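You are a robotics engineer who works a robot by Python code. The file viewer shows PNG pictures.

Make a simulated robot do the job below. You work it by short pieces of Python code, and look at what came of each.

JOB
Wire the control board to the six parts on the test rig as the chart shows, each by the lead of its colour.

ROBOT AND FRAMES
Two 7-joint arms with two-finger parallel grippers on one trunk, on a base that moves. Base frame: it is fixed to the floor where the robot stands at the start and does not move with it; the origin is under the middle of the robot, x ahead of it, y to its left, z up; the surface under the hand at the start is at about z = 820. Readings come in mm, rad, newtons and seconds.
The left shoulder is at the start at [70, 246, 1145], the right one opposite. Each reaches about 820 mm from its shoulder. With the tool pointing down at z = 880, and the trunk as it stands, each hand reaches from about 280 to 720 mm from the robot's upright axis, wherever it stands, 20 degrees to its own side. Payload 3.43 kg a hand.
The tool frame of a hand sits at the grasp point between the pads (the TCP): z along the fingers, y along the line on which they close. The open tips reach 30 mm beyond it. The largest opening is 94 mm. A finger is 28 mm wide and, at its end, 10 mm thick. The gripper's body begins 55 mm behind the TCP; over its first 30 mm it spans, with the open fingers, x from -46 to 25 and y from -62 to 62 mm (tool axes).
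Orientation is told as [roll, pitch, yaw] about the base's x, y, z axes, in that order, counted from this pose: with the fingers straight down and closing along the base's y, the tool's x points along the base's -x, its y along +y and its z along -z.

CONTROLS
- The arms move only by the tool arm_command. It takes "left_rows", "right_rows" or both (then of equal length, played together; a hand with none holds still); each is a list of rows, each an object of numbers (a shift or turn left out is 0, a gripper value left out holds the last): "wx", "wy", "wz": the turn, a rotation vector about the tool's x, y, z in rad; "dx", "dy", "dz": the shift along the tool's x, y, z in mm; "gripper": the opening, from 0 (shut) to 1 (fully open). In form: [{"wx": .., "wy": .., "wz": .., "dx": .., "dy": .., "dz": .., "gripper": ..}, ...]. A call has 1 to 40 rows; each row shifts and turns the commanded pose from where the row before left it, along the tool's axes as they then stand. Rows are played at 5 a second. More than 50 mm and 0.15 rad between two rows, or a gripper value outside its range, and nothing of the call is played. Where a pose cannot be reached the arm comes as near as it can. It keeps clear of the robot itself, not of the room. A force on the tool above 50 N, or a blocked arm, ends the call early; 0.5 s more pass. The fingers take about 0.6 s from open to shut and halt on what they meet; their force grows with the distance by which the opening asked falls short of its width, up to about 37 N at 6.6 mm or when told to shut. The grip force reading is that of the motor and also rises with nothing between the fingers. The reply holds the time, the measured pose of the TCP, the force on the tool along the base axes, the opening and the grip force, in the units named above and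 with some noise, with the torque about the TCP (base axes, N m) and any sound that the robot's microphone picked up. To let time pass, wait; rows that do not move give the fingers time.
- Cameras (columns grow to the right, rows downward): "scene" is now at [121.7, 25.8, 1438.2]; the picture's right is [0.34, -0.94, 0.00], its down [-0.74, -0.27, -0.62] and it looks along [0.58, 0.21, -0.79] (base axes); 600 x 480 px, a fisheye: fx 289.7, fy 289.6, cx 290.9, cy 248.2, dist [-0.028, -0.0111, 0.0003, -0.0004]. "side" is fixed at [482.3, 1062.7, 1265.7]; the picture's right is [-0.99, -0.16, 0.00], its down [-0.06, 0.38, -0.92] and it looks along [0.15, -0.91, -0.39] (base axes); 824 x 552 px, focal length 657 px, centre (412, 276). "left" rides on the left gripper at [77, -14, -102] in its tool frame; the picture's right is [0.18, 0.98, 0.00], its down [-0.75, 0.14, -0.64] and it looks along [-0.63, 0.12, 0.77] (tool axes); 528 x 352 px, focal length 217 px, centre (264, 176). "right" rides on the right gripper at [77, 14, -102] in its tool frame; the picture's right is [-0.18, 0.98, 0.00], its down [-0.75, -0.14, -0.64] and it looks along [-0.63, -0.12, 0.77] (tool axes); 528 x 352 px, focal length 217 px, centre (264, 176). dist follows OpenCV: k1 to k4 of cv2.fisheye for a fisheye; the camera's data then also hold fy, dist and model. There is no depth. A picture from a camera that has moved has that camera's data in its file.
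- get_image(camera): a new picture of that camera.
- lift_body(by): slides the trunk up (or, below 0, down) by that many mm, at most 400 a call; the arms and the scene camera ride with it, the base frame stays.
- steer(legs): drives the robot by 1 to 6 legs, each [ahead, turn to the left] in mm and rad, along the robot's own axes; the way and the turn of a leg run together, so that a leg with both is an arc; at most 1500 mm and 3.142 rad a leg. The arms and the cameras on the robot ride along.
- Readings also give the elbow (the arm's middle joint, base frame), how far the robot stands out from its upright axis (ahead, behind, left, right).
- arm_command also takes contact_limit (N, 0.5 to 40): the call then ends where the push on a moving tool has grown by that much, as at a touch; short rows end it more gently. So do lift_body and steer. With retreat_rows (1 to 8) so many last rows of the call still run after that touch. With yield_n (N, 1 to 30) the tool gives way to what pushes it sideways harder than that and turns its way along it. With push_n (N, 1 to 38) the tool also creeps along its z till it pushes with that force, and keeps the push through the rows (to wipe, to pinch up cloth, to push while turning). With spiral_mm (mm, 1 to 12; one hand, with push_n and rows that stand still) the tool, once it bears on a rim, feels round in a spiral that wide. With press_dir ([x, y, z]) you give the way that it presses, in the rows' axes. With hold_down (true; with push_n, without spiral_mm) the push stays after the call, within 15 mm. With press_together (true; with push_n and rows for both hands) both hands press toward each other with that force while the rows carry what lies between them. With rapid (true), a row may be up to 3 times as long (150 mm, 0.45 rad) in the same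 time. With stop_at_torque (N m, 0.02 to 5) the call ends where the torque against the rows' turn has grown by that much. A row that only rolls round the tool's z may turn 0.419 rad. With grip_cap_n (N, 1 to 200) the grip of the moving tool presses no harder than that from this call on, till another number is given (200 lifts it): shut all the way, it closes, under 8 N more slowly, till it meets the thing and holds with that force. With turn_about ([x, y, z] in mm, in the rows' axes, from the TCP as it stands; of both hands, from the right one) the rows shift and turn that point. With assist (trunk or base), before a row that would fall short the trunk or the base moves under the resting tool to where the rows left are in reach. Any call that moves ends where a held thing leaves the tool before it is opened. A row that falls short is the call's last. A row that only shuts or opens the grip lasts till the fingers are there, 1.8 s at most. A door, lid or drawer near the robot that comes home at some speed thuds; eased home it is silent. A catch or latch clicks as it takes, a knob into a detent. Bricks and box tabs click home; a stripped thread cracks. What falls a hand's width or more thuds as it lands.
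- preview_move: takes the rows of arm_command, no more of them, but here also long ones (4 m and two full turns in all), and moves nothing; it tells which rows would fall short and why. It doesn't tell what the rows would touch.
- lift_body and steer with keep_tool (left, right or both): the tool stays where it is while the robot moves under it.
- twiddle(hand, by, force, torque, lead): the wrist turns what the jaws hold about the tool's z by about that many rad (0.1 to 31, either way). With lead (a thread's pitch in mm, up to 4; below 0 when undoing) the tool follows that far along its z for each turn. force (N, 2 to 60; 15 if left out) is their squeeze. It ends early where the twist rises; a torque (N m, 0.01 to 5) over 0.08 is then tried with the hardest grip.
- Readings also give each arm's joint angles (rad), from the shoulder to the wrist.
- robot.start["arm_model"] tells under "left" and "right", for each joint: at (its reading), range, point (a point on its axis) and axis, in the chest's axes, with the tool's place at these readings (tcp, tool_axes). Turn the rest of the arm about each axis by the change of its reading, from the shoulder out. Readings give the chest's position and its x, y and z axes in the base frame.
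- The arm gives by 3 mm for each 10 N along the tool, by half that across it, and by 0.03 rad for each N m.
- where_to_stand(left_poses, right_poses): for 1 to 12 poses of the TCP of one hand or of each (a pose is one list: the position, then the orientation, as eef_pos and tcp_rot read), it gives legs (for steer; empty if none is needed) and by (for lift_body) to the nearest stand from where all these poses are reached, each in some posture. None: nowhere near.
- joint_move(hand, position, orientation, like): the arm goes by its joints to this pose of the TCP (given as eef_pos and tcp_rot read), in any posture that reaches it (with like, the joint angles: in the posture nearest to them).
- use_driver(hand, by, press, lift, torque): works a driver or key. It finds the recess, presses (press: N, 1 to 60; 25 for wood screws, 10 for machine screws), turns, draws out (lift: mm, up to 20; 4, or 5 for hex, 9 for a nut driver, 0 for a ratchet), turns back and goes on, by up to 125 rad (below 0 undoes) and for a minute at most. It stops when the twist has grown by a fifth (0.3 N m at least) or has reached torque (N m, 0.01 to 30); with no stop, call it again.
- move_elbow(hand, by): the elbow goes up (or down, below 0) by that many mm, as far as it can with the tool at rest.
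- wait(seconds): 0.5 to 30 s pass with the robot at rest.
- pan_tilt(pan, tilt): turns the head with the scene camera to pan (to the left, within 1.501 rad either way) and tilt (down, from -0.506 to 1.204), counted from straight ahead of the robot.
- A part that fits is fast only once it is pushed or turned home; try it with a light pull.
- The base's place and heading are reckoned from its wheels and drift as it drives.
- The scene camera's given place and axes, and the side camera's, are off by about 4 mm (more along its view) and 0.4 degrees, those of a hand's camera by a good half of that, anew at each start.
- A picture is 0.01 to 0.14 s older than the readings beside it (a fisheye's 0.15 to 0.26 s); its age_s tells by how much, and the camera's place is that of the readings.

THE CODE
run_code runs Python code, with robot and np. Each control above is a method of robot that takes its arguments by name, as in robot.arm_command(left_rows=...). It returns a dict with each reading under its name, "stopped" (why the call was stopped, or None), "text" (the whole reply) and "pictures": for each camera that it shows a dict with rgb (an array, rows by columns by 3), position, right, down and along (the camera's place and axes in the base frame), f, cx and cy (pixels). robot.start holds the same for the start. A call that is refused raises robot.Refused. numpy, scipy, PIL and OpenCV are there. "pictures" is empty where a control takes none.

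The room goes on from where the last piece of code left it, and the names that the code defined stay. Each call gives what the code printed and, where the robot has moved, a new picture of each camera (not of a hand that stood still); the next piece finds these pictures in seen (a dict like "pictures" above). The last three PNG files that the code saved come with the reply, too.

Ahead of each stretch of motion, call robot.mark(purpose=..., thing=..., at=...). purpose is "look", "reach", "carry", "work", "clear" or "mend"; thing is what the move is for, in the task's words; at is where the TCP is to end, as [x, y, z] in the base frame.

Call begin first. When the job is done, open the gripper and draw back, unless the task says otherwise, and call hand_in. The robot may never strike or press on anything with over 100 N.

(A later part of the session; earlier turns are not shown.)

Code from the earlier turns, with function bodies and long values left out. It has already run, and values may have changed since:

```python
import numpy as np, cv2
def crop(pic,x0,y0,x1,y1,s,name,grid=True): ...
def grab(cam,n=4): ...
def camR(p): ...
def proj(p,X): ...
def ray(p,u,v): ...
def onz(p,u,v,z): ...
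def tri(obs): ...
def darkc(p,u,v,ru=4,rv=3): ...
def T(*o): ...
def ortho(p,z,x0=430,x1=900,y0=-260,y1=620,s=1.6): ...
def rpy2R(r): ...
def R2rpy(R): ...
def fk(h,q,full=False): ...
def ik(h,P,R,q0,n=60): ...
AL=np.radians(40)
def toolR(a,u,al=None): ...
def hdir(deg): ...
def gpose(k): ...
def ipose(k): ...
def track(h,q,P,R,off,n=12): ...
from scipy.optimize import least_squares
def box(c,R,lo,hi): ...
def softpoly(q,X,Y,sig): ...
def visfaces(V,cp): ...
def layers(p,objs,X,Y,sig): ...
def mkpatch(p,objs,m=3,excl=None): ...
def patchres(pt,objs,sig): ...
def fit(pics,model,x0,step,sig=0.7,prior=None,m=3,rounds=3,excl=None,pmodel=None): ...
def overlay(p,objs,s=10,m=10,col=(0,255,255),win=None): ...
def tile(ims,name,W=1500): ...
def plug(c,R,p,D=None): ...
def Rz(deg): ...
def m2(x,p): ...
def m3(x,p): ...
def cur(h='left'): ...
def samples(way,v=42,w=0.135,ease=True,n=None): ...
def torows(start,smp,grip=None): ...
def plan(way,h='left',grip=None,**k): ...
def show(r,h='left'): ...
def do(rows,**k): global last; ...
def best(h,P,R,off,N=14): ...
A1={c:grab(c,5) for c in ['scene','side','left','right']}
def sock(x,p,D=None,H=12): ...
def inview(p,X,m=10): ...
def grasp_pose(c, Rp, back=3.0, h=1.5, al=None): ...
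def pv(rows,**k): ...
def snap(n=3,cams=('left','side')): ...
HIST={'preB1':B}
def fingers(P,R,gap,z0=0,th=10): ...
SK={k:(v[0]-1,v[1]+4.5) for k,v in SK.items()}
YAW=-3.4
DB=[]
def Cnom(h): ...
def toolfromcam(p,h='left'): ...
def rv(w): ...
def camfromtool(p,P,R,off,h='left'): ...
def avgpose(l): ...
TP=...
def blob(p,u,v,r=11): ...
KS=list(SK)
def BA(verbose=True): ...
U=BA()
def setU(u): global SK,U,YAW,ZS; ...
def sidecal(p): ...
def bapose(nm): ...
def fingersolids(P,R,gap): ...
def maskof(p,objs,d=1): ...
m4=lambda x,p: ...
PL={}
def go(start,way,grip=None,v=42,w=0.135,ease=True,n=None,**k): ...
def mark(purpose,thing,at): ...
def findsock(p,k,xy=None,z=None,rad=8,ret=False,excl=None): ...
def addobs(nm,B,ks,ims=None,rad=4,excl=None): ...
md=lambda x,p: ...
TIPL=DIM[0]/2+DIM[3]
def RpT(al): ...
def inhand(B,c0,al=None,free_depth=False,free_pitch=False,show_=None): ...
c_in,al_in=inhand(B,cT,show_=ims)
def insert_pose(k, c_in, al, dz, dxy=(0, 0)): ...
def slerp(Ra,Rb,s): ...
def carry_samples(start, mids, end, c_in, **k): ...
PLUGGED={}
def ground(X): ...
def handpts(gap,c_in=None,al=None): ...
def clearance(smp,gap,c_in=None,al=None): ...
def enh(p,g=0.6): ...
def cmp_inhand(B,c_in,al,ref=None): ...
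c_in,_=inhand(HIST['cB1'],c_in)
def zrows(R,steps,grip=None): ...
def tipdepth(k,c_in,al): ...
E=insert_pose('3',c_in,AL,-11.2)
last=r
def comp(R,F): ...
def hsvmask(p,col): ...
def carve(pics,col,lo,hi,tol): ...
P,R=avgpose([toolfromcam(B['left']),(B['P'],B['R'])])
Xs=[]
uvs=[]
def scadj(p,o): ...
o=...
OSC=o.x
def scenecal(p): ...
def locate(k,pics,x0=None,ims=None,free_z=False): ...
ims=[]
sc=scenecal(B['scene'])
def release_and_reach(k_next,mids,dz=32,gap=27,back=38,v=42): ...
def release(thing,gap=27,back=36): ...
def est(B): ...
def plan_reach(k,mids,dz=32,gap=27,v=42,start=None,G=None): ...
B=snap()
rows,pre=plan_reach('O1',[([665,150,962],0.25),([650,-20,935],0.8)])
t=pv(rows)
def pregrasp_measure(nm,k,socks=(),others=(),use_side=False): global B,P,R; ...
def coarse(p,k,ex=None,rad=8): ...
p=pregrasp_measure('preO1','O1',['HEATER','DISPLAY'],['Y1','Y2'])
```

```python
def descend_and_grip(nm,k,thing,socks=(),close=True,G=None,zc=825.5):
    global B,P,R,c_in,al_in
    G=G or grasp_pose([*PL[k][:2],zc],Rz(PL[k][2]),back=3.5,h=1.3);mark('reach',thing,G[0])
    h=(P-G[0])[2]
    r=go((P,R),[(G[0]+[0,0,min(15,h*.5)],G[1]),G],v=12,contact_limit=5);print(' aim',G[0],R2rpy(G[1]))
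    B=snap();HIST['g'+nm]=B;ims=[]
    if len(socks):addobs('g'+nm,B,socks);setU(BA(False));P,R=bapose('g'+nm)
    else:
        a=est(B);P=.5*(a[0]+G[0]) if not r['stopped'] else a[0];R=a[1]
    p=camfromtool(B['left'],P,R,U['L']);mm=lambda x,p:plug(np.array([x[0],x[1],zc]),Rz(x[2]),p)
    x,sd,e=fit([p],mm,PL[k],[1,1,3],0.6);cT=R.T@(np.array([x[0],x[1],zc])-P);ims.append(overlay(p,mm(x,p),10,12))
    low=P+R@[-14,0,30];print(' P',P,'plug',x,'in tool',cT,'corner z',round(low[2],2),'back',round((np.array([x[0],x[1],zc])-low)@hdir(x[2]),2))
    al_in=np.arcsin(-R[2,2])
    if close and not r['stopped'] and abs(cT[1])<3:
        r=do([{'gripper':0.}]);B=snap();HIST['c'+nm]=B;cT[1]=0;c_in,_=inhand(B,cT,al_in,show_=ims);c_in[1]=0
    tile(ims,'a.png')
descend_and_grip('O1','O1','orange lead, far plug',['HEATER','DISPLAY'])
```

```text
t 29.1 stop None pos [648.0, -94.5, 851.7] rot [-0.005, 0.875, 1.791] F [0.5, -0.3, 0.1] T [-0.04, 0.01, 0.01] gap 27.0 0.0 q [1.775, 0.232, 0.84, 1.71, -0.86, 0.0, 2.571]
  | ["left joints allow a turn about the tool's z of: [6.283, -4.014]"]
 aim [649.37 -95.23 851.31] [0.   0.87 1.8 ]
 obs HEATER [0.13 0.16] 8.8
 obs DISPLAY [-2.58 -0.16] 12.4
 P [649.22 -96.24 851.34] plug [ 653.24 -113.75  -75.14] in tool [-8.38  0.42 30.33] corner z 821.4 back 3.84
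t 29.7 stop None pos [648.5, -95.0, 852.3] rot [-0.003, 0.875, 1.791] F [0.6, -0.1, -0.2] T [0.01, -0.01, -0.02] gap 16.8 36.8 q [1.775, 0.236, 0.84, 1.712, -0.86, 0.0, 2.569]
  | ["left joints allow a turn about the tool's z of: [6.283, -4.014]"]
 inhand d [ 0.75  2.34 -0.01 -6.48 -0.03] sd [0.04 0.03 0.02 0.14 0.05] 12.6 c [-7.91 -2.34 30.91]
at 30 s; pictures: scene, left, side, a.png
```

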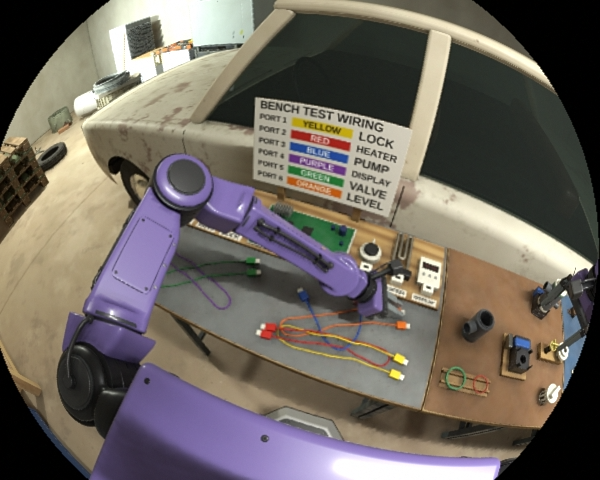

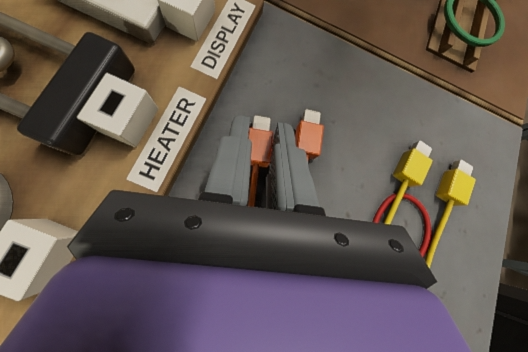

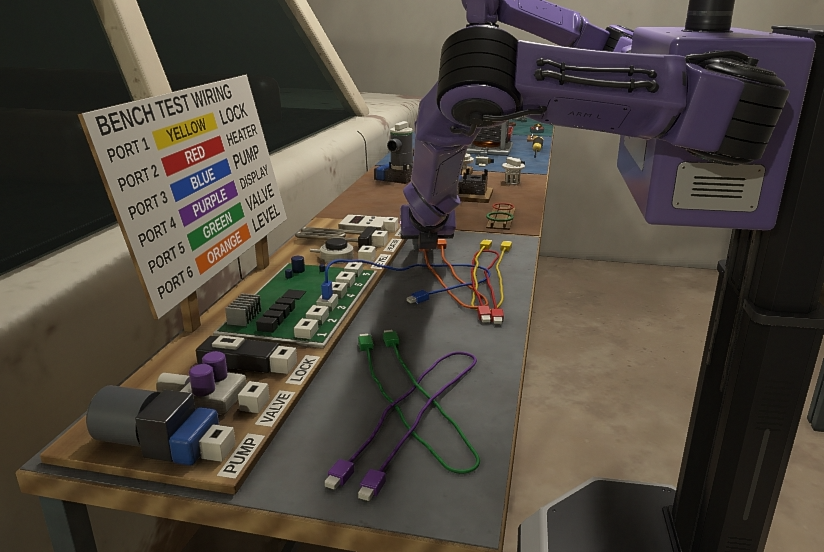

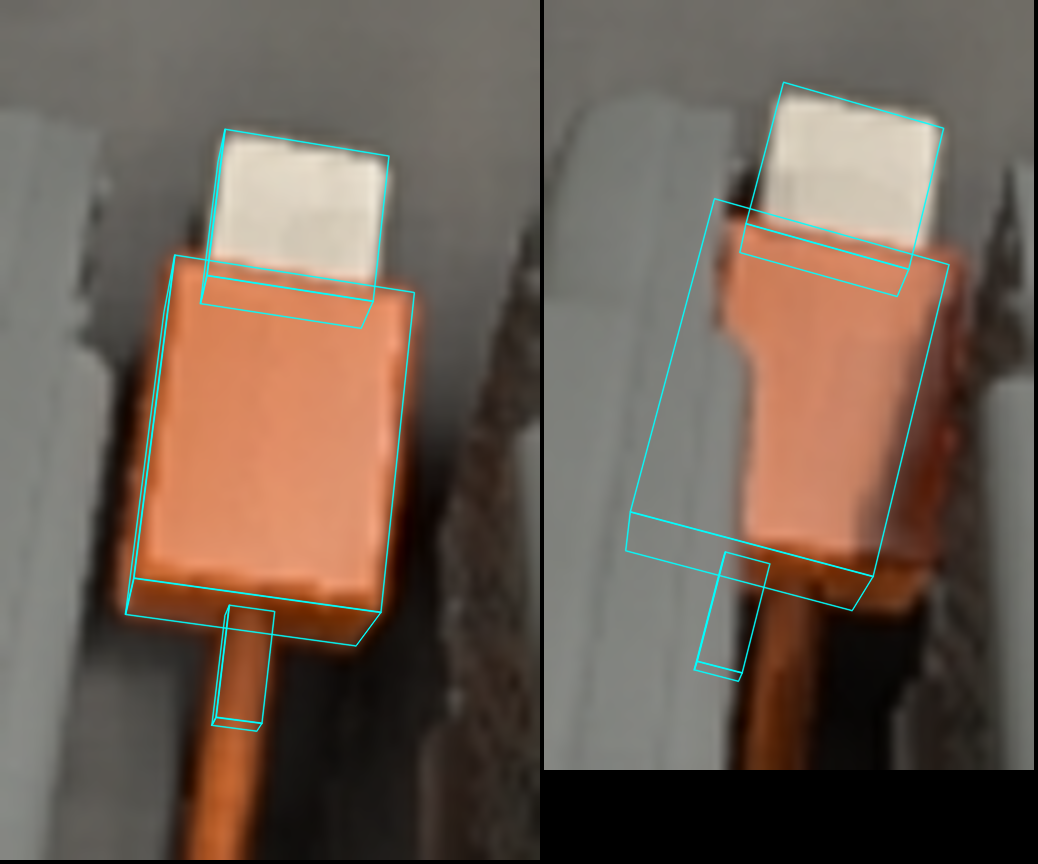

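```python
def inhand(B,c0,al=None,show_=None):
    al=AL if al is None else al
    p=camfromtool(B['left'],np.zeros(3),np.eye(3),U['L']);Rp=RpT(al);c0=np.array(c0,float);c0[1]=0
    ex=maskof(p,fingersolids(np.zeros(3),np.eye(3),B['gap'])[0:1]+[box(np.zeros(3),np.eye(3),[0,-30,-60],[16.5,-B['gap']/2+2.6,3])],0)
    m=lambda x,p: plug(c0+Rp@np.array([x[0],0,0]),Rp,p)
    x,sd,e=fit([p],m,np.zeros(1),[1],0.6,excl=[ex],m=2)
    c=c0+Rp[:,0]*x[0];print(' inhand d',x,round(e,1),'c',c)
    if show_ is not None: show_.append(overlay(p,m(x,p),10,8))
    return c,al
ims=[];Bg=HIST['gO1'];DB[:]=[a for a in DB if a[0]!='gO1'];setU(BA(False));addobs('gO1',Bg,['HEATER','LEVEL'],ims);setU(BA(False));P,R=bapose('gO1')
p=camfromtool(Bg['left'],P,R,U['L']);x,sd,e=fit([p],m3,PL['O1'],[1,1,3],0.6);cT=R.T@(np.array([x[0],x[1],825.5])-P);al_in=np.arcsin(-R[2,2]);print(P,x,cT,np.degrees(al_in),U['L'][:3],ZS)
c_in,_=inhand(B,cT,al_in,ims);tile(ims,'a.png')
def plan_carry(k,mids,dz=7,v=30,start=None):
    global E
    P,R=start or cur();E=insert_pose(k,c_in,al_in,dz);c=P+R@c_in
    smp=carry_samples((P,R),[(c+[0,0,16],0.04)]+mids,E,c_in,v=v);clearance(smp,17,c_in,al_in);rows=torows((P,R),smp);print(len(rows),pv(rows),E[0]);return rows
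rows=plan_carry('6',[([690,-40,885],0.6),([730,55,892],0.95)],start=(P,R))
```

```text
obs HEATER [0.13 0.16] 8.8
code10:40: RuntimeWarning: Mean of empty slice.
  X,Y=x+.5,y+.5;cx,cy=X.mean(),Y.mean();sx=max(X.std(),Y.std())*1.5
numpy/_core/_methods.py:144: RuntimeWarning: invalid value encountered in scalar divide
  ret = ret.dtype.type(ret / rcount)
numpy/_core/_methods.py:222: RuntimeWarning: Degrees of freedom <= 0 for slice
  ret = _var(a, axis=axis, dtype=dtype, out=out, ddof=ddof,
numpy/_core/_methods.py:180: RuntimeWarning: invalid value encountered in divide
  arrmean = um.true_divide(arrmean, div, out=arrmean,
numpy/_core/_methods.py:214: RuntimeWarning: invalid value encountered in scalar divide
  ret = ret.dtype.type(ret / rcount)
code10:47: RuntimeWarning: Mean of empty slice.
  m=pt['I'].mean(0)
numpy/_core/_methods.py:136: RuntimeWarning: invalid value encountered in divide
  ret = um.true_divide(
numpy/_core/fromnumeric.py:3860: RuntimeWarning: Mean of empty slice.
  return _methods._mean(a, axis=axis, dtype=dtype,
 obs LEVEL [-2.  1.] nan
[649.42 -94.02 851.15] [ 652.66 -111.29  -77.58] [-8.31  0.41 29.96] 40.087371940385864 [-1.24  3.11  0.35] 853.8147903234196
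 inhand d [0.54] 13.2 c [-7.96  0.   30.38]
  fing [6, 15, 22, 28, 34, 38, 42, 45, 48, 50, 50, 50, 50, 46, 45, 41, 37, 29, 20]
  body [36, 43, 57, 66, 75, 83, 90, 98, 105, 112, 113, 112, 112, 112, 112, 112, 112, 107, 103]
  cam [143, 155, 164, 170, 174, 176, 176, 175, 172, 167, 159, 149, 139, 129, 118, 107, 97, 84, 77]
  plug [4, 13, 19, 24, 27, 30, 32, 34, 35, 36, 37, 35, 27, 24, 25, 27, 14, 10, 6]
19 every row is in reach [719.34  72.86 901.78]
at 30 s; pictures: scene, side, a.png
```

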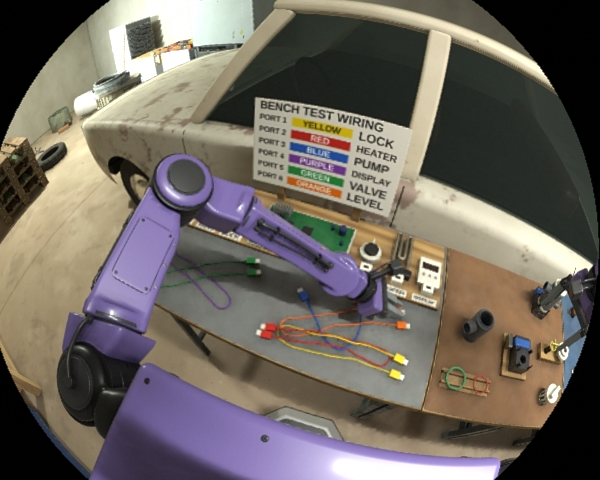

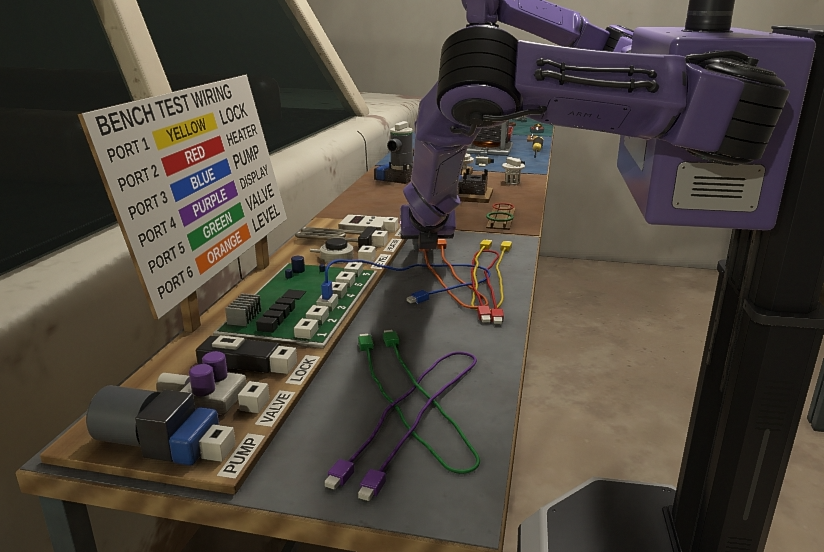

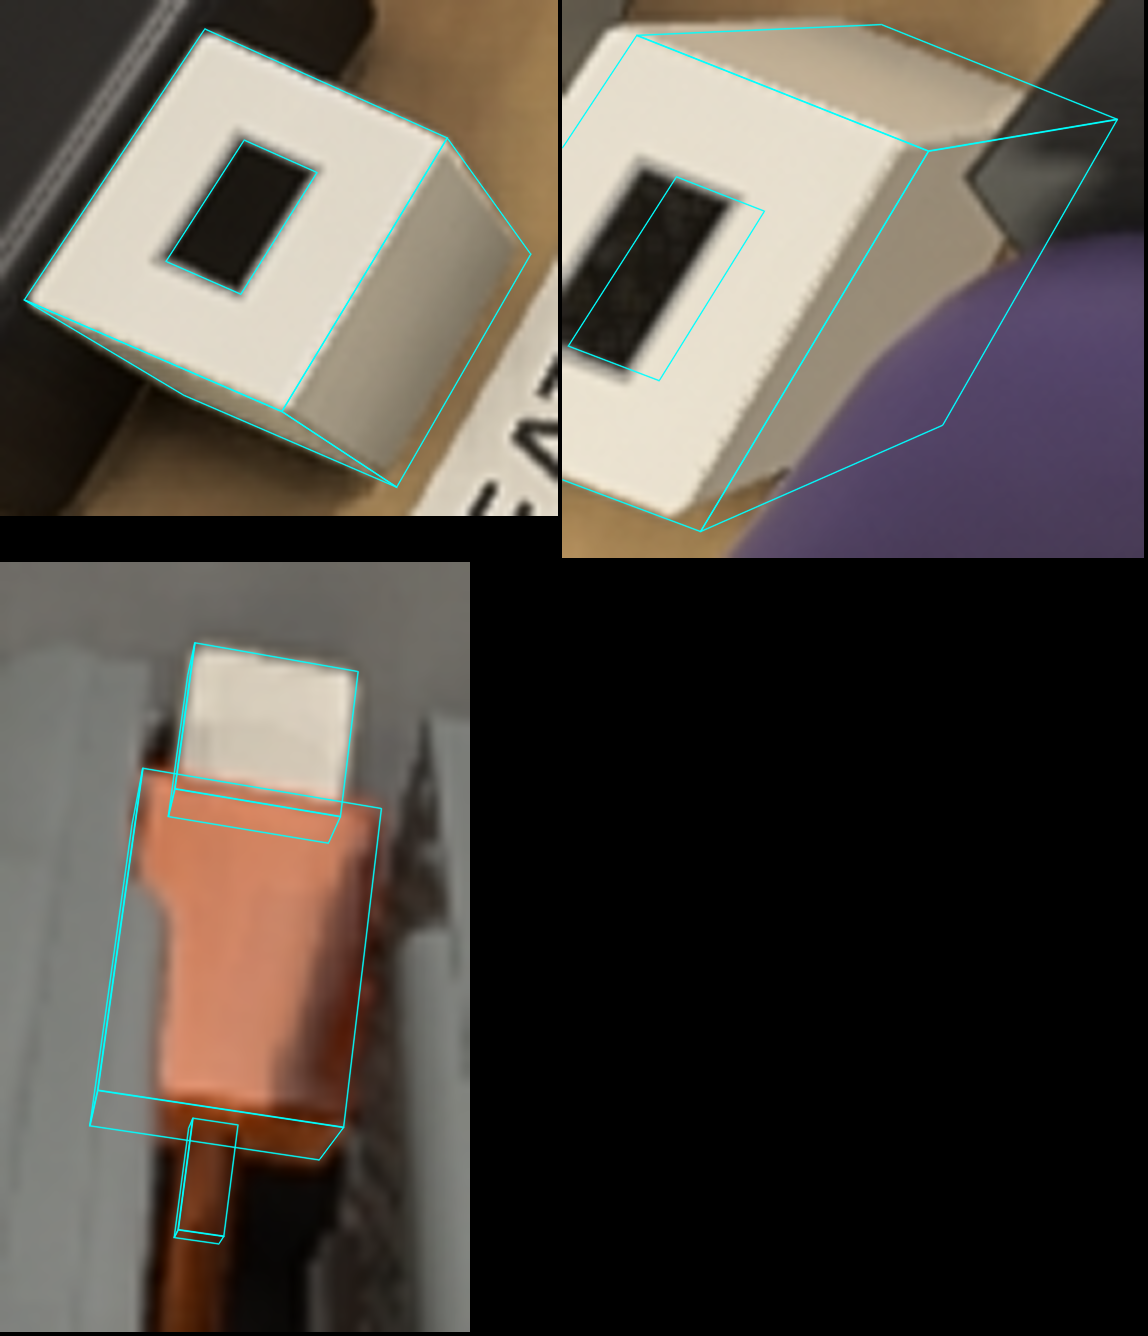

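```python
def addobs(nm,B,ks,ims=None,rad=4,excl=None):
    TP[nm]=est(B);p=camfromtool(B['left'],*TP[nm],U['L']);d={}
    ex=maskof(p,fingersolids(*TP[nm],B['gap']))
    if excl is not None: ex=ex|excl
    for col in['blue','orange','red','yellow','purple']:
        mk=cv2.morphologyEx(hsvmask(p,col).astype(np.uint8),cv2.MORPH_OPEN,np.ones((2,2),np.uint8))
        if col in('blue','red','purple'):ex=ex|cv2.dilate(mk,np.ones((3,3),np.uint8))
    for k in ks:
        top=proj(p,box([*SK[k],ZS],Rz(YAW),[-12,-15,-1],[12,15,0]));c=proj(p,[*SK[k],ZS])[0]
        if top.min()<2 or top[:,0].max()>526 or top[:,1].max()>350 or ex[int(c[1]),int(c[0])]:print(' skip',k);continue
        x,e,im=findsock(p,k,ret=True,rad=rad,excl=[ex]);print(' obs',k,x-SK[k],round(e,1))
        if ims is not None: ims.append(im)
        if e<16:d[k]=proj(p,[*x,ZS])[0]
    DB[:]=[a for a in DB if a[0]!=nm]+([(nm,'left',1,B['left'],d)] if d else [])
addobs('gO1',Bg,['HEATER']);setU(BA(False));P,R=bapose('gO1')
p=camfromtool(Bg['left'],P,R,U['L']);x,sd,e=fit([p],m3,PL['O1'],[1,1,3],0.6);cT=R.T@(np.array([x[0],x[1],825.5])-P);al_in=np.arcsin(-R[2,2]);print(P,x,cT,U['L'][:3],ZS)
c_in,_=inhand(B,cT,al_in)
def preinsert_measure(nm,k,socks,ref=None):
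    global B,P,R,err
    B=snap();HIST[nm]=B;ims=[];addobs(nm,B,socks,ims);setU(BA(False));P,R=bapose(nm);print(' hp',U['hp'][-1]*[1,1,1,1e3,1e3,1e3],'L',U['L'][:3],'ZS',round(ZS,2))
    Rp=R@RpT(al_in);err=P+R@c_in+Rp[:,0]*TIPL-[*SK[k],ZS];print(' tip-hole',err,'tilt deg',np.degrees(Rp[:2,0]),'yaw err',np.degrees(np.arctan2(-Rp[1,2],-Rp[0,2]))-YAW)
    p=enh(camfromtool(B['left'],P,R,U['L']));ps=sidecal(B['side'])
    o=plug(P+R@c_in,Rp,p);o=[v for v in o if np.ptp(v@Rp[:,1])>5]
    ims.append(overlay(p,o+sock([*SK[k],ZS,YAW],p)[:1],8,win=(232,85,296,175)));ims.append(cv2.resize(p['rgb'][85:175,232:296],None,fx=8,fy=8,interpolation=cv2.INTER_CUBIC))
    ims.append(overlay(ps,o+sock([*SK[k],ZS,YAW],ps)[:1],12,6));tile(ims,'a.png',1600)
mids=[([690,-40,885],0.6),([730,55,892],0.95)]
rows=plan_carry('6',mids,start=(P,R));mark('carry','orange lead to port 6',E[0]);r=do(rows)
preinsert_measure('piO1','6',['4','5','6','LEVEL'])
```

```text
obs HEATER [0.11 0.64] 8.9
[648.82 -94.8  851.86] [ 652.38 -112.44  -76.53] [-8.69  0.5  30.71] [-1.59  3.23  0.57] 853.4398304576252
 inhand d [0.57] 13.1 c [-8.32  0.   31.14]
  fing [6, 16, 23, 29, 34, 39, 43, 46, 49, 51, 51, 51, 51, 47, 46, 42, 38, 30, 20]
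  body [37, 48, 58, 67, 75, 83, 91, 98, 105, 112, 113, 113, 113, 113, 113, 112, 112, 108, 104]
  cam [144, 156, 164, 171, 175, 177, 177, 175, 172, 168, 160, 150, 140, 129, 119, 108, 98, 85, 78]
  plug [4, 13, 19, 24, 27, 30, 32, 34, 35, 36, 37, 35, 27, 24, 25, 27, 14, 10, 6]
19 every row is in reach [718.81  73.05 901.85]
t 34.4 stop None pos [717.6, 72.6, 901.1] rot [0.003, -0.69, -0.053] F [-0.8, -0.4, 0.2] T [-0.03, -0.04, 0.02] gap 16.8 37.1 q [2.327, -0.033, 0.483, 1.948, -1.97, -0.62, 2.381]
  | ["left joints allow a turn about the tool's z of: [0.873, -0.873]"]
 obs 4 [-0.89 -0.34] 14.1
 obs 5 [-0.81 -0.06] 10.5
 obs 6 [-0.86 -0.13] 14.9
 obs LEVEL [-0.98  0.63] 12.5
 hp [ 0.04 -0.01  0.26 -0.65 -0.06 -0.56] L [-1.7   3.27  0.58] ZS 853.32
 tip-hole [-0.55 -0.43  6.69] tilt deg [-0.35  0.11] yaw err 0.09034983557148824
at 35 s; pictures: scene, left, side, a.png
```

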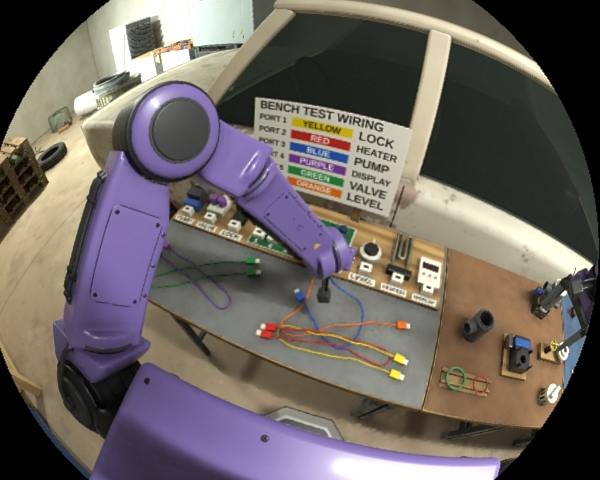

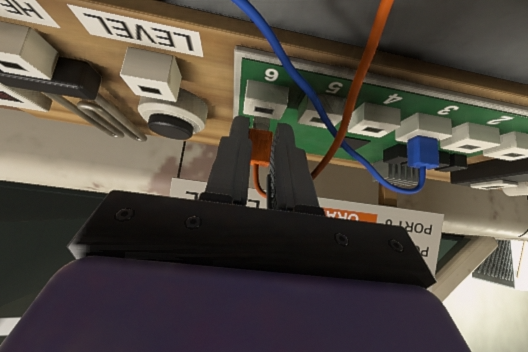

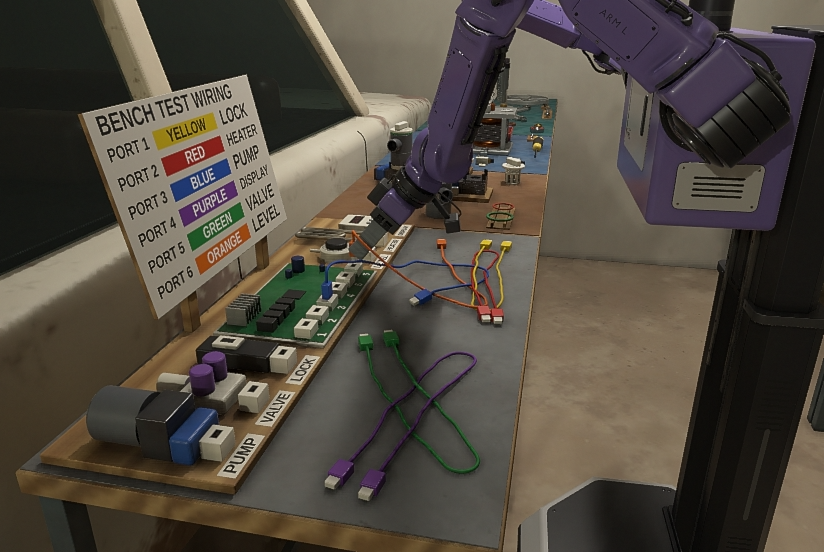

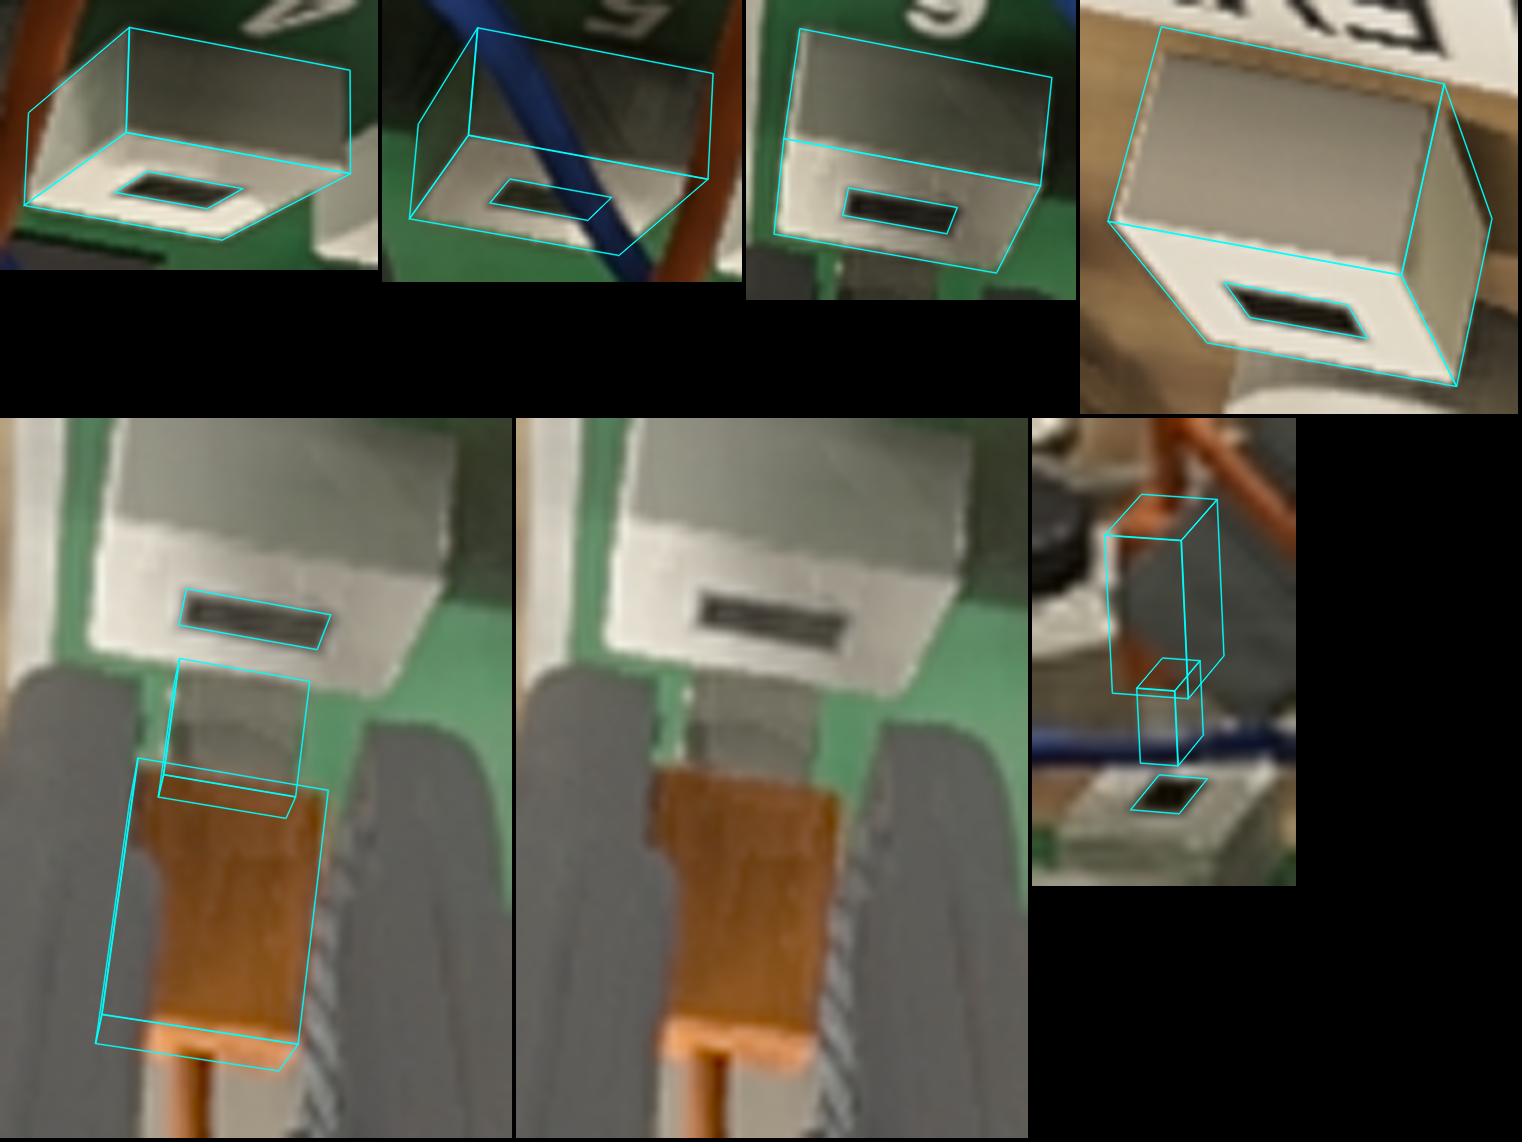

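```python
def findsock(p,k,xy=None,z=None,rad=8,ret=False,excl=None):
    z=ZS if z is None else z
    xy=np.array(SK[k] if xy is None else xy,float)
    g=p['rgb'].astype(np.float32).mean(2)
    ring=np.array([[a,b,0] for a,b in[(-8,-11),(-8,0),(-8,11),(0,-11),(0,11),(8,-11),(8,0),(8,11)]])@Rz(YAW).T
    inn=np.array([[0,-3,0],[0,0,0],[0,3,0]])@Rz(YAW).T
    d=np.arange(-rad,rad+.1,1.);C=np.array([[xy[0]+a,xy[1]+b,z] for a in d for b in d])
    def smp(off):
        uv=(proj(p,(C[:,None]+off[None]).reshape(-1,3))-.5).astype(np.float32)
        return cv2.remap(g,uv[:,0][None],uv[:,1][None],cv2.INTER_LINEAR).reshape(len(C),-1)
    rg=smp(ring);sc=.5*(rg.mean(1)+rg.min(1))-smp(inn).mean(1);c=C[sc.argmax()]
    H=14 if k in'123456' else 22
    m=lambda x,p:sock([x[0],x[1],z,YAW],p,H=H)
    x,sd,e=fit([p],m,c[:2],[1,1],0.6,m=1,rounds=2,excl=excl)
    return (x,e,overlay(p,m(x,p),6,4)) if ret else x
def insert(k,thing,cx,cy,h,colour):
    global B
    R=cur()[1];E=insert_pose(k,c_in,al_in,-11.2);F0=np.array(last['left_wrist_force']);z0=cur()[0][2]
    mark('carry',thing,E[0]);n=int(np.ceil((h+5-2.5)/2.6));st=[[cx,cy,-2.5]]+[[0,0,-(h+5-2.5)/n]]*n
    r=do(zrows(R,st),contact_limit=6);dep=(z0-cur()[0][2])-h;F=np.array(r['left_wrist_force'])-F0;print(' depth',round(dep,1),'dF',F)
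    ims=[]
    if dep>3.0 and (not r['stopped'] or dep>4):
        ok=press(k,thing,colour,F0,ims)
    else:
        B=snap();ims=cmp_inhand(B,c_in,al_in);ok=False
    tile(ims,'a.png',1600);return ok
def press(k,thing,colour,F0,ims,force=20):
    global B
    R=cur()[1];E=insert_pose(k,c_in,al_in,-11.2);d=R.T@np.array([0.10,-0.005,-1]);d/=np.linalg.norm(d)
    mark('work',thing+', press home',E[0]);r=do([{'dx':0.}]*5,push_n=force,press_dir=[float(a) for a in d]);print(' tip',tipdepth(k,c_in,al_in))
    B=snap();ims+=cmp_inhand(B,c_in,al_in)[1:]
    if 'snap' not in r['text']:return False
    F=np.array(r['left_wrist_force'])-F0;up=0.48*(F[2]+2.5);d=np.array([0.12*F[0]-0.10*up*.6,0.18*F[1],up])
    mark('work',thing+', light pull',E[0]);r=do(zrows(R,[d*.4,d*.35,d*.25,[0,0,0],[0,0,0]]),contact_limit=float(F[2]+5));print(' tip',tipdepth(k,c_in,al_in),'dF',np.array(r['left_wrist_force'])-F0)
    B=snap();ims+=cmp_inhand(B,c_in,al_in)[1:];PLUGGED[k]=colour;return True
ok=insert('6','orange lead in port 6',1.0,0.25,err[2],'orange');print(ok)
```

```text
t 36.3 stop None pos [718.7, 72.8, 891.5] rot [0.005, -0.696, -0.054] F [1.3, 0.8, 3.5] T [0.06, -0.15, 0.04] gap 16.8 36.4 q [2.288, -0.031, 0.482, 1.932, -2.009, -0.644, 2.416]
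  | ["left joints allow a turn about the tool's z of: [0.873, -0.873]"]
 depth 2.9 dF [2.1 1.2 3.3]
False
at 36 s; pictures: scene, left, side, a.png
```

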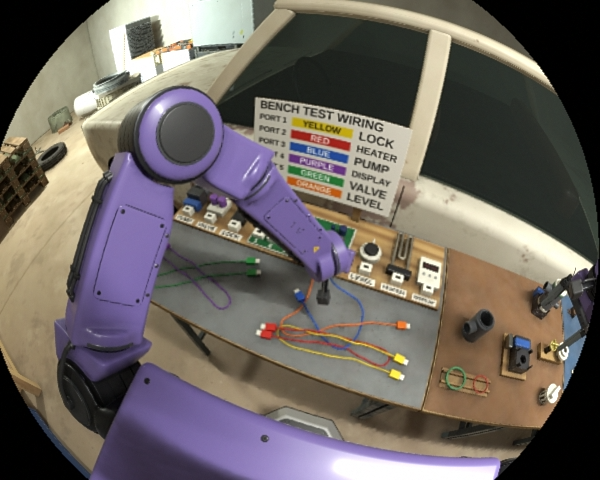

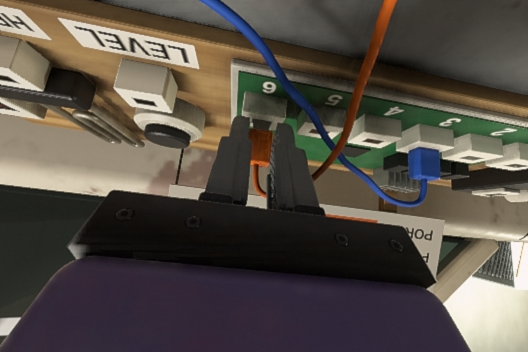

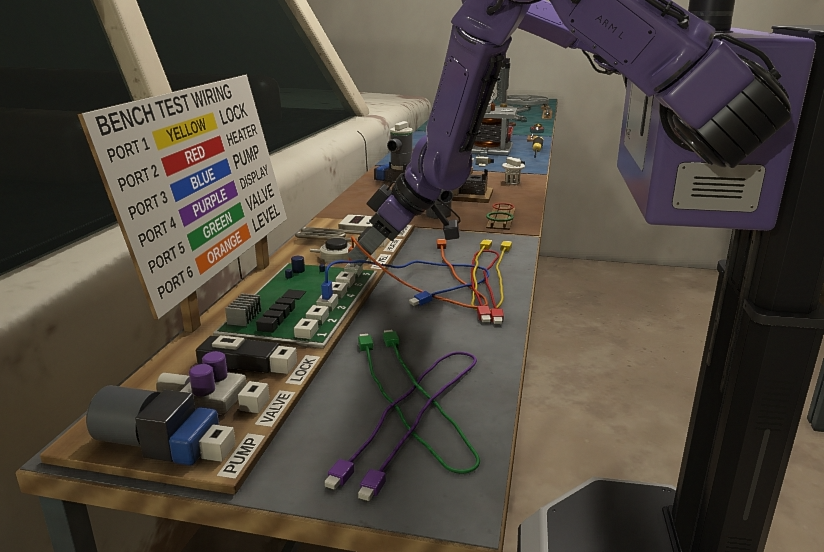

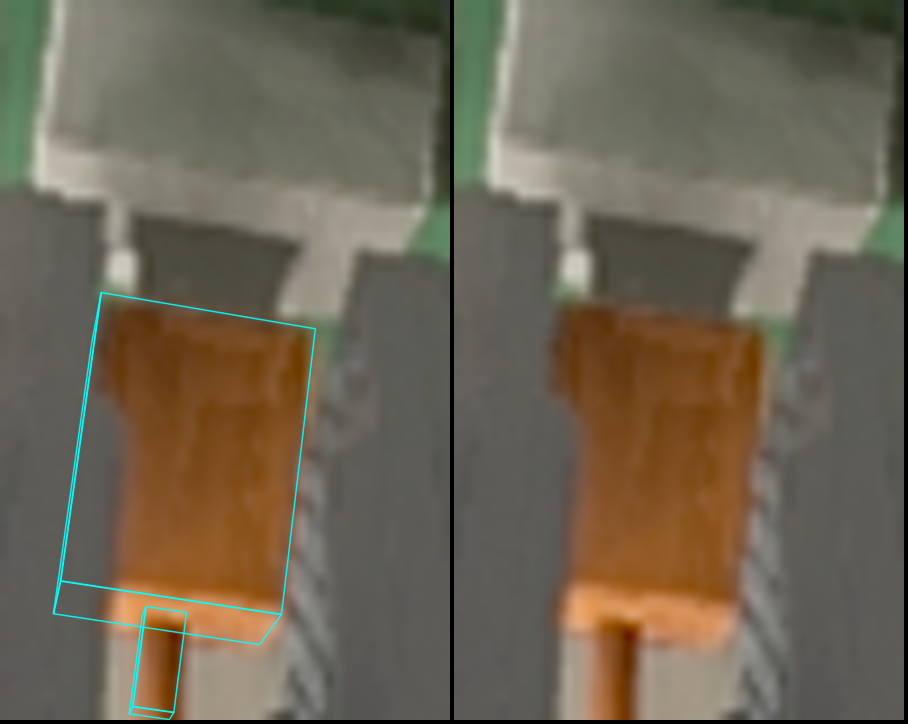

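```python
ims=[];ok=press('6','orange lead in port 6','orange',np.array([-.6,0,0.]),ims);print(ok);tile(ims,'a.png')
```

```text
t 37.6 stop None pos [718.5, 73.2, 883.7] rot [0.006, -0.701, -0.055] F [-0.7, 0.7, 8.5] T [0.04, -0.2, 0.02] gap 16.8 37.3 q [2.258, -0.03, 0.482, 1.922, -2.037, -0.663, 2.44]
  | ["left joints allow a turn about the tool's z of: [0.873, -1.047]", 'heard: snap']
 tip [ -0.11   0.44 -10.9 ]
t 38.7 stop None pos [718.8, 73.2, 883.9] rot [0.004, -0.694, -0.053] F [-0.2, 0.1, -1.8] T [0.03, 0.05, 0.01] gap 16.8 36.2 q [2.264, -0.03, 0.482, 1.923, -2.025, -0.651, 2.428]
  | ["left joints allow a turn about the tool's z of: [0.873, -0.873]"]
 tip [ -0.1    0.41 -10.89] dF [ 0.4  0.1 -1.8]
True
at 39 s; pictures: scene, left, side, a.png
```

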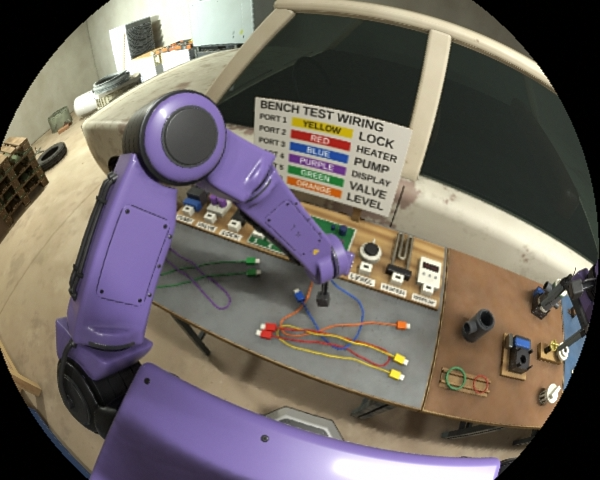

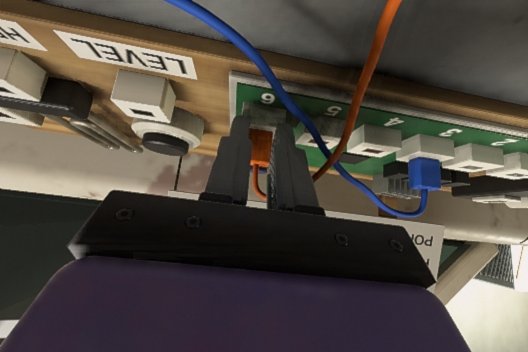

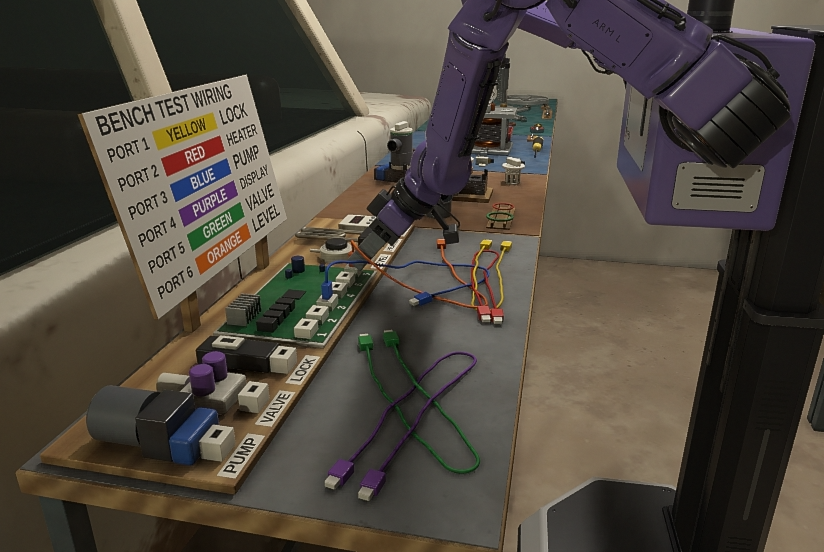

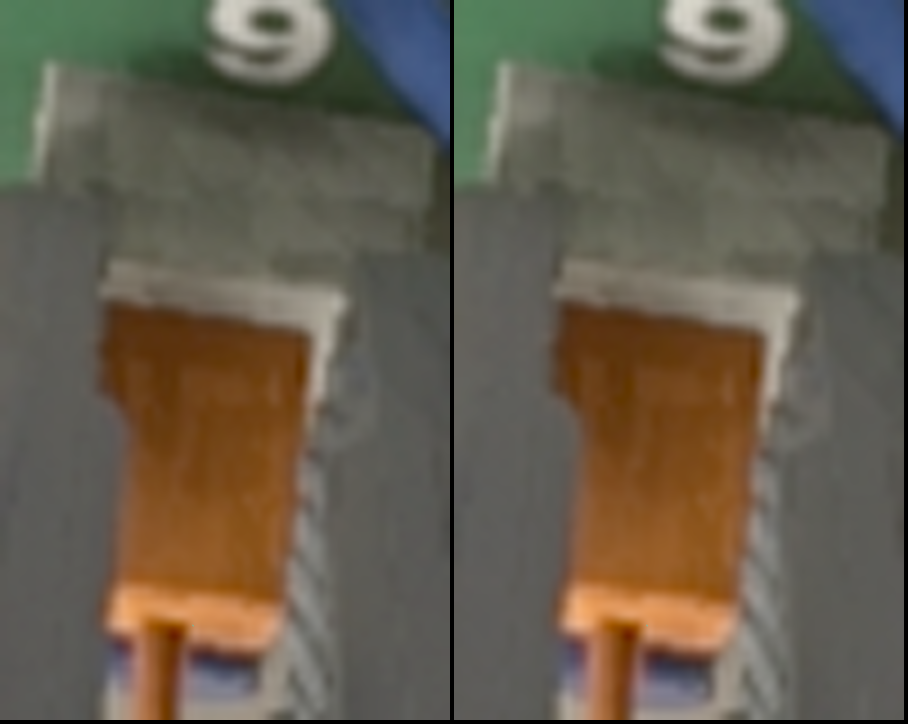

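```python
r=release('orange lead in port 6')
B=snap(3,('left','side','scene'));crop(B['left'],130,0,460,220,3,'b.png')
ims=[];p=camfromtool(HIST['gO1']['left'],*bapose('gO1'),U['L']);PL['O2']=(621.5,-131,-80);x=coarse(p,'O2');PL['O2']=tuple(locate('O2',[p],x,ims))
x=locate('O2',[scenecal(B['scene'])],None,ims);x=locate('O2',[sidecal(B['side'])],None,ims);tile(ims,'c.png')
rows,pre=plan_reach('O2',[([655,30,955],0.3),([622,-70,920],0.85)])
t=pv(rows);print(len(rows),t)
```

```text
t 40.4 stop None pos [698.0, 75.2, 916.0] rot [0.004, -0.694, -0.053] F [0.3, -0.3, 0.2] T [0.0, -0.01, 0.0] gap 26.9 0.0 q [2.393, -0.007, 0.51, 2.039, -1.958, -0.654, 2.409]
  | ["left joints allow a turn about the tool's z of: [0.873, -0.873]"]
O2 [ 619.65 -131.57  -78.43] [0.04 0.04 0.15] 11.0
O2 [ 626.7  -131.42  -80.04] [0.21 0.2  0.97] 6.5
O2 [ 620.03 -127.54  -79.89] [0.14 0.39 0.52] 8.5
  fing [50, 65, 78, 85, 90, 92, 92, 91, 89, 85, 81, 76, 72, 67, 62, 56, 45, 34, 29]
  body [121, 129, 138, 146, 152, 154, 155, 155, 152, 144, 135, 127, 118, 110, 101, 92, 78, 65, 59]
  cam [99, 115, 134, 153, 169, 182, 192, 201, 208, 211, 213, 213, 211, 209, 205, 198, 185, 171, 165]
19 every row is in reach
at 40 s; pictures: scene, left, side, b.png, c.png
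```

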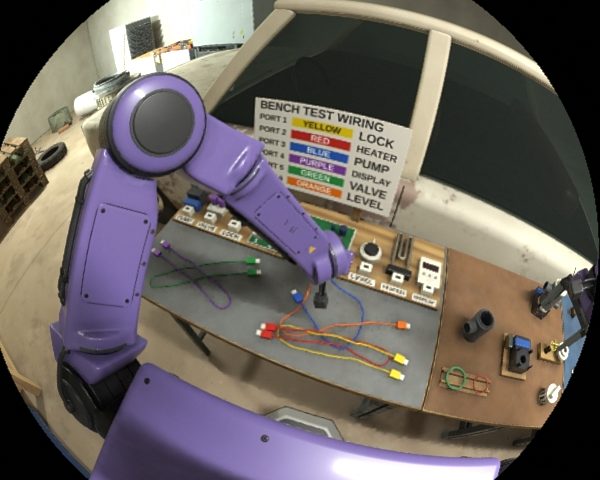

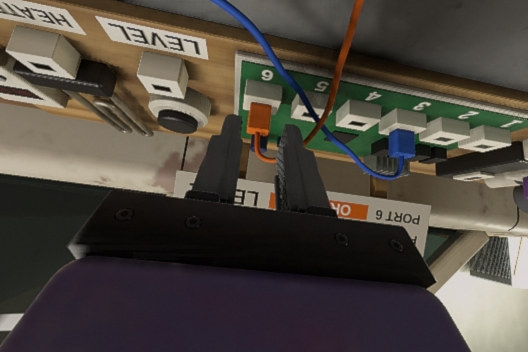

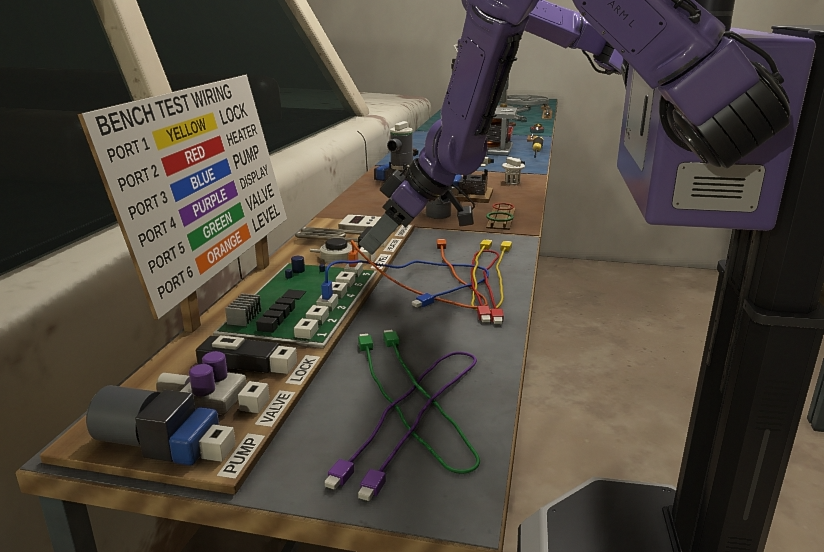

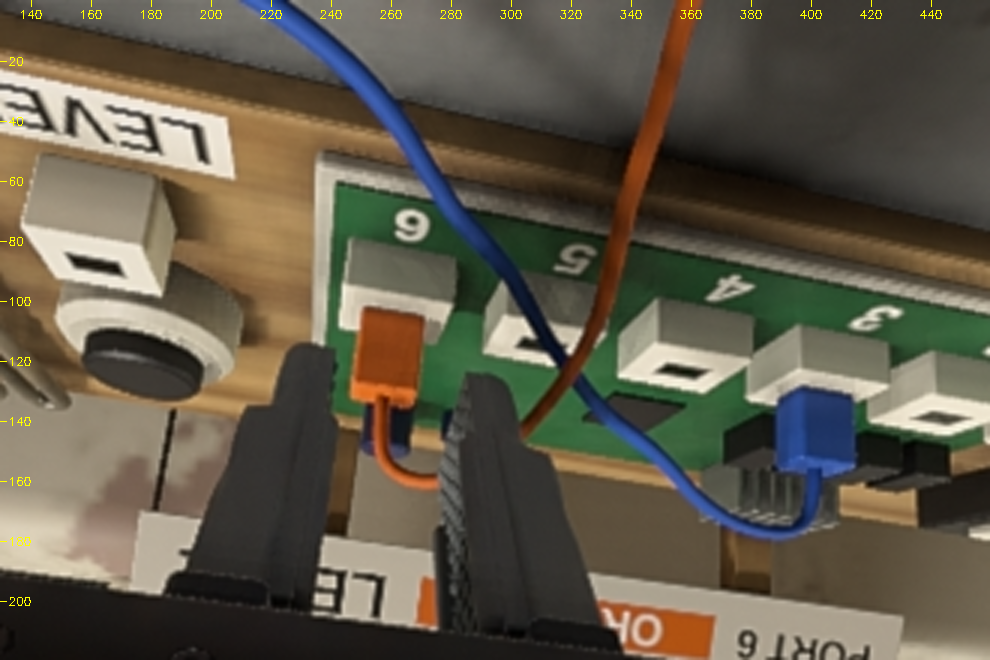

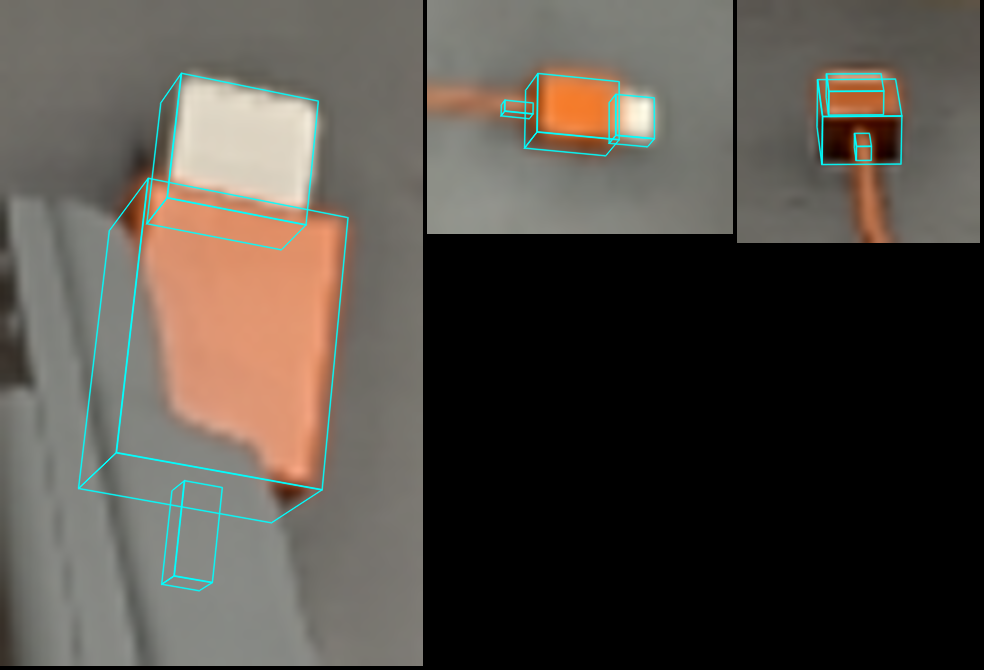

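```python
mark('reach','orange lead, second plug',pre[0]);r=do(rows);print(pre[0],R2rpy(pre[1]))
p=pregrasp_measure('preO2','O2',['HEATER','DISPLAY'],[],use_side=True)
```

```text
t 44.7 stop None pos [615.5, -115.1, 884.7] rot [-0.001, 0.872, 1.769] F [0.2, 0.5, -0.3] T [-0.02, -0.01, 0.04] gap 26.9 0.1 q [1.939, 0.145, 0.794, 1.833, -0.675, 0.086, 2.503]
  | ["left joints allow a turn about the tool's z of: [2.967, -4.189]"]
[ 616.15 -114.45  883.31] [-0.    0.87  1.77]
 obs HEATER [ 1.02 -0.56] 8.8
 obs DISPLAY [ 1.   -1.59] 8.3
 hp [-0.    0.27 -0.92  0.66  0.98  0.37] L [-1.72  3.25  0.55] ZS 853.3868813654087
O2 [ 620.76 -131.88  -80.81] was [ 619.65 -131.57  -78.43] 9.0
 with side [ 620.75 -132.38  -80.8   823.91]
at 45 s; pictures: scene, left, side, a.png
```

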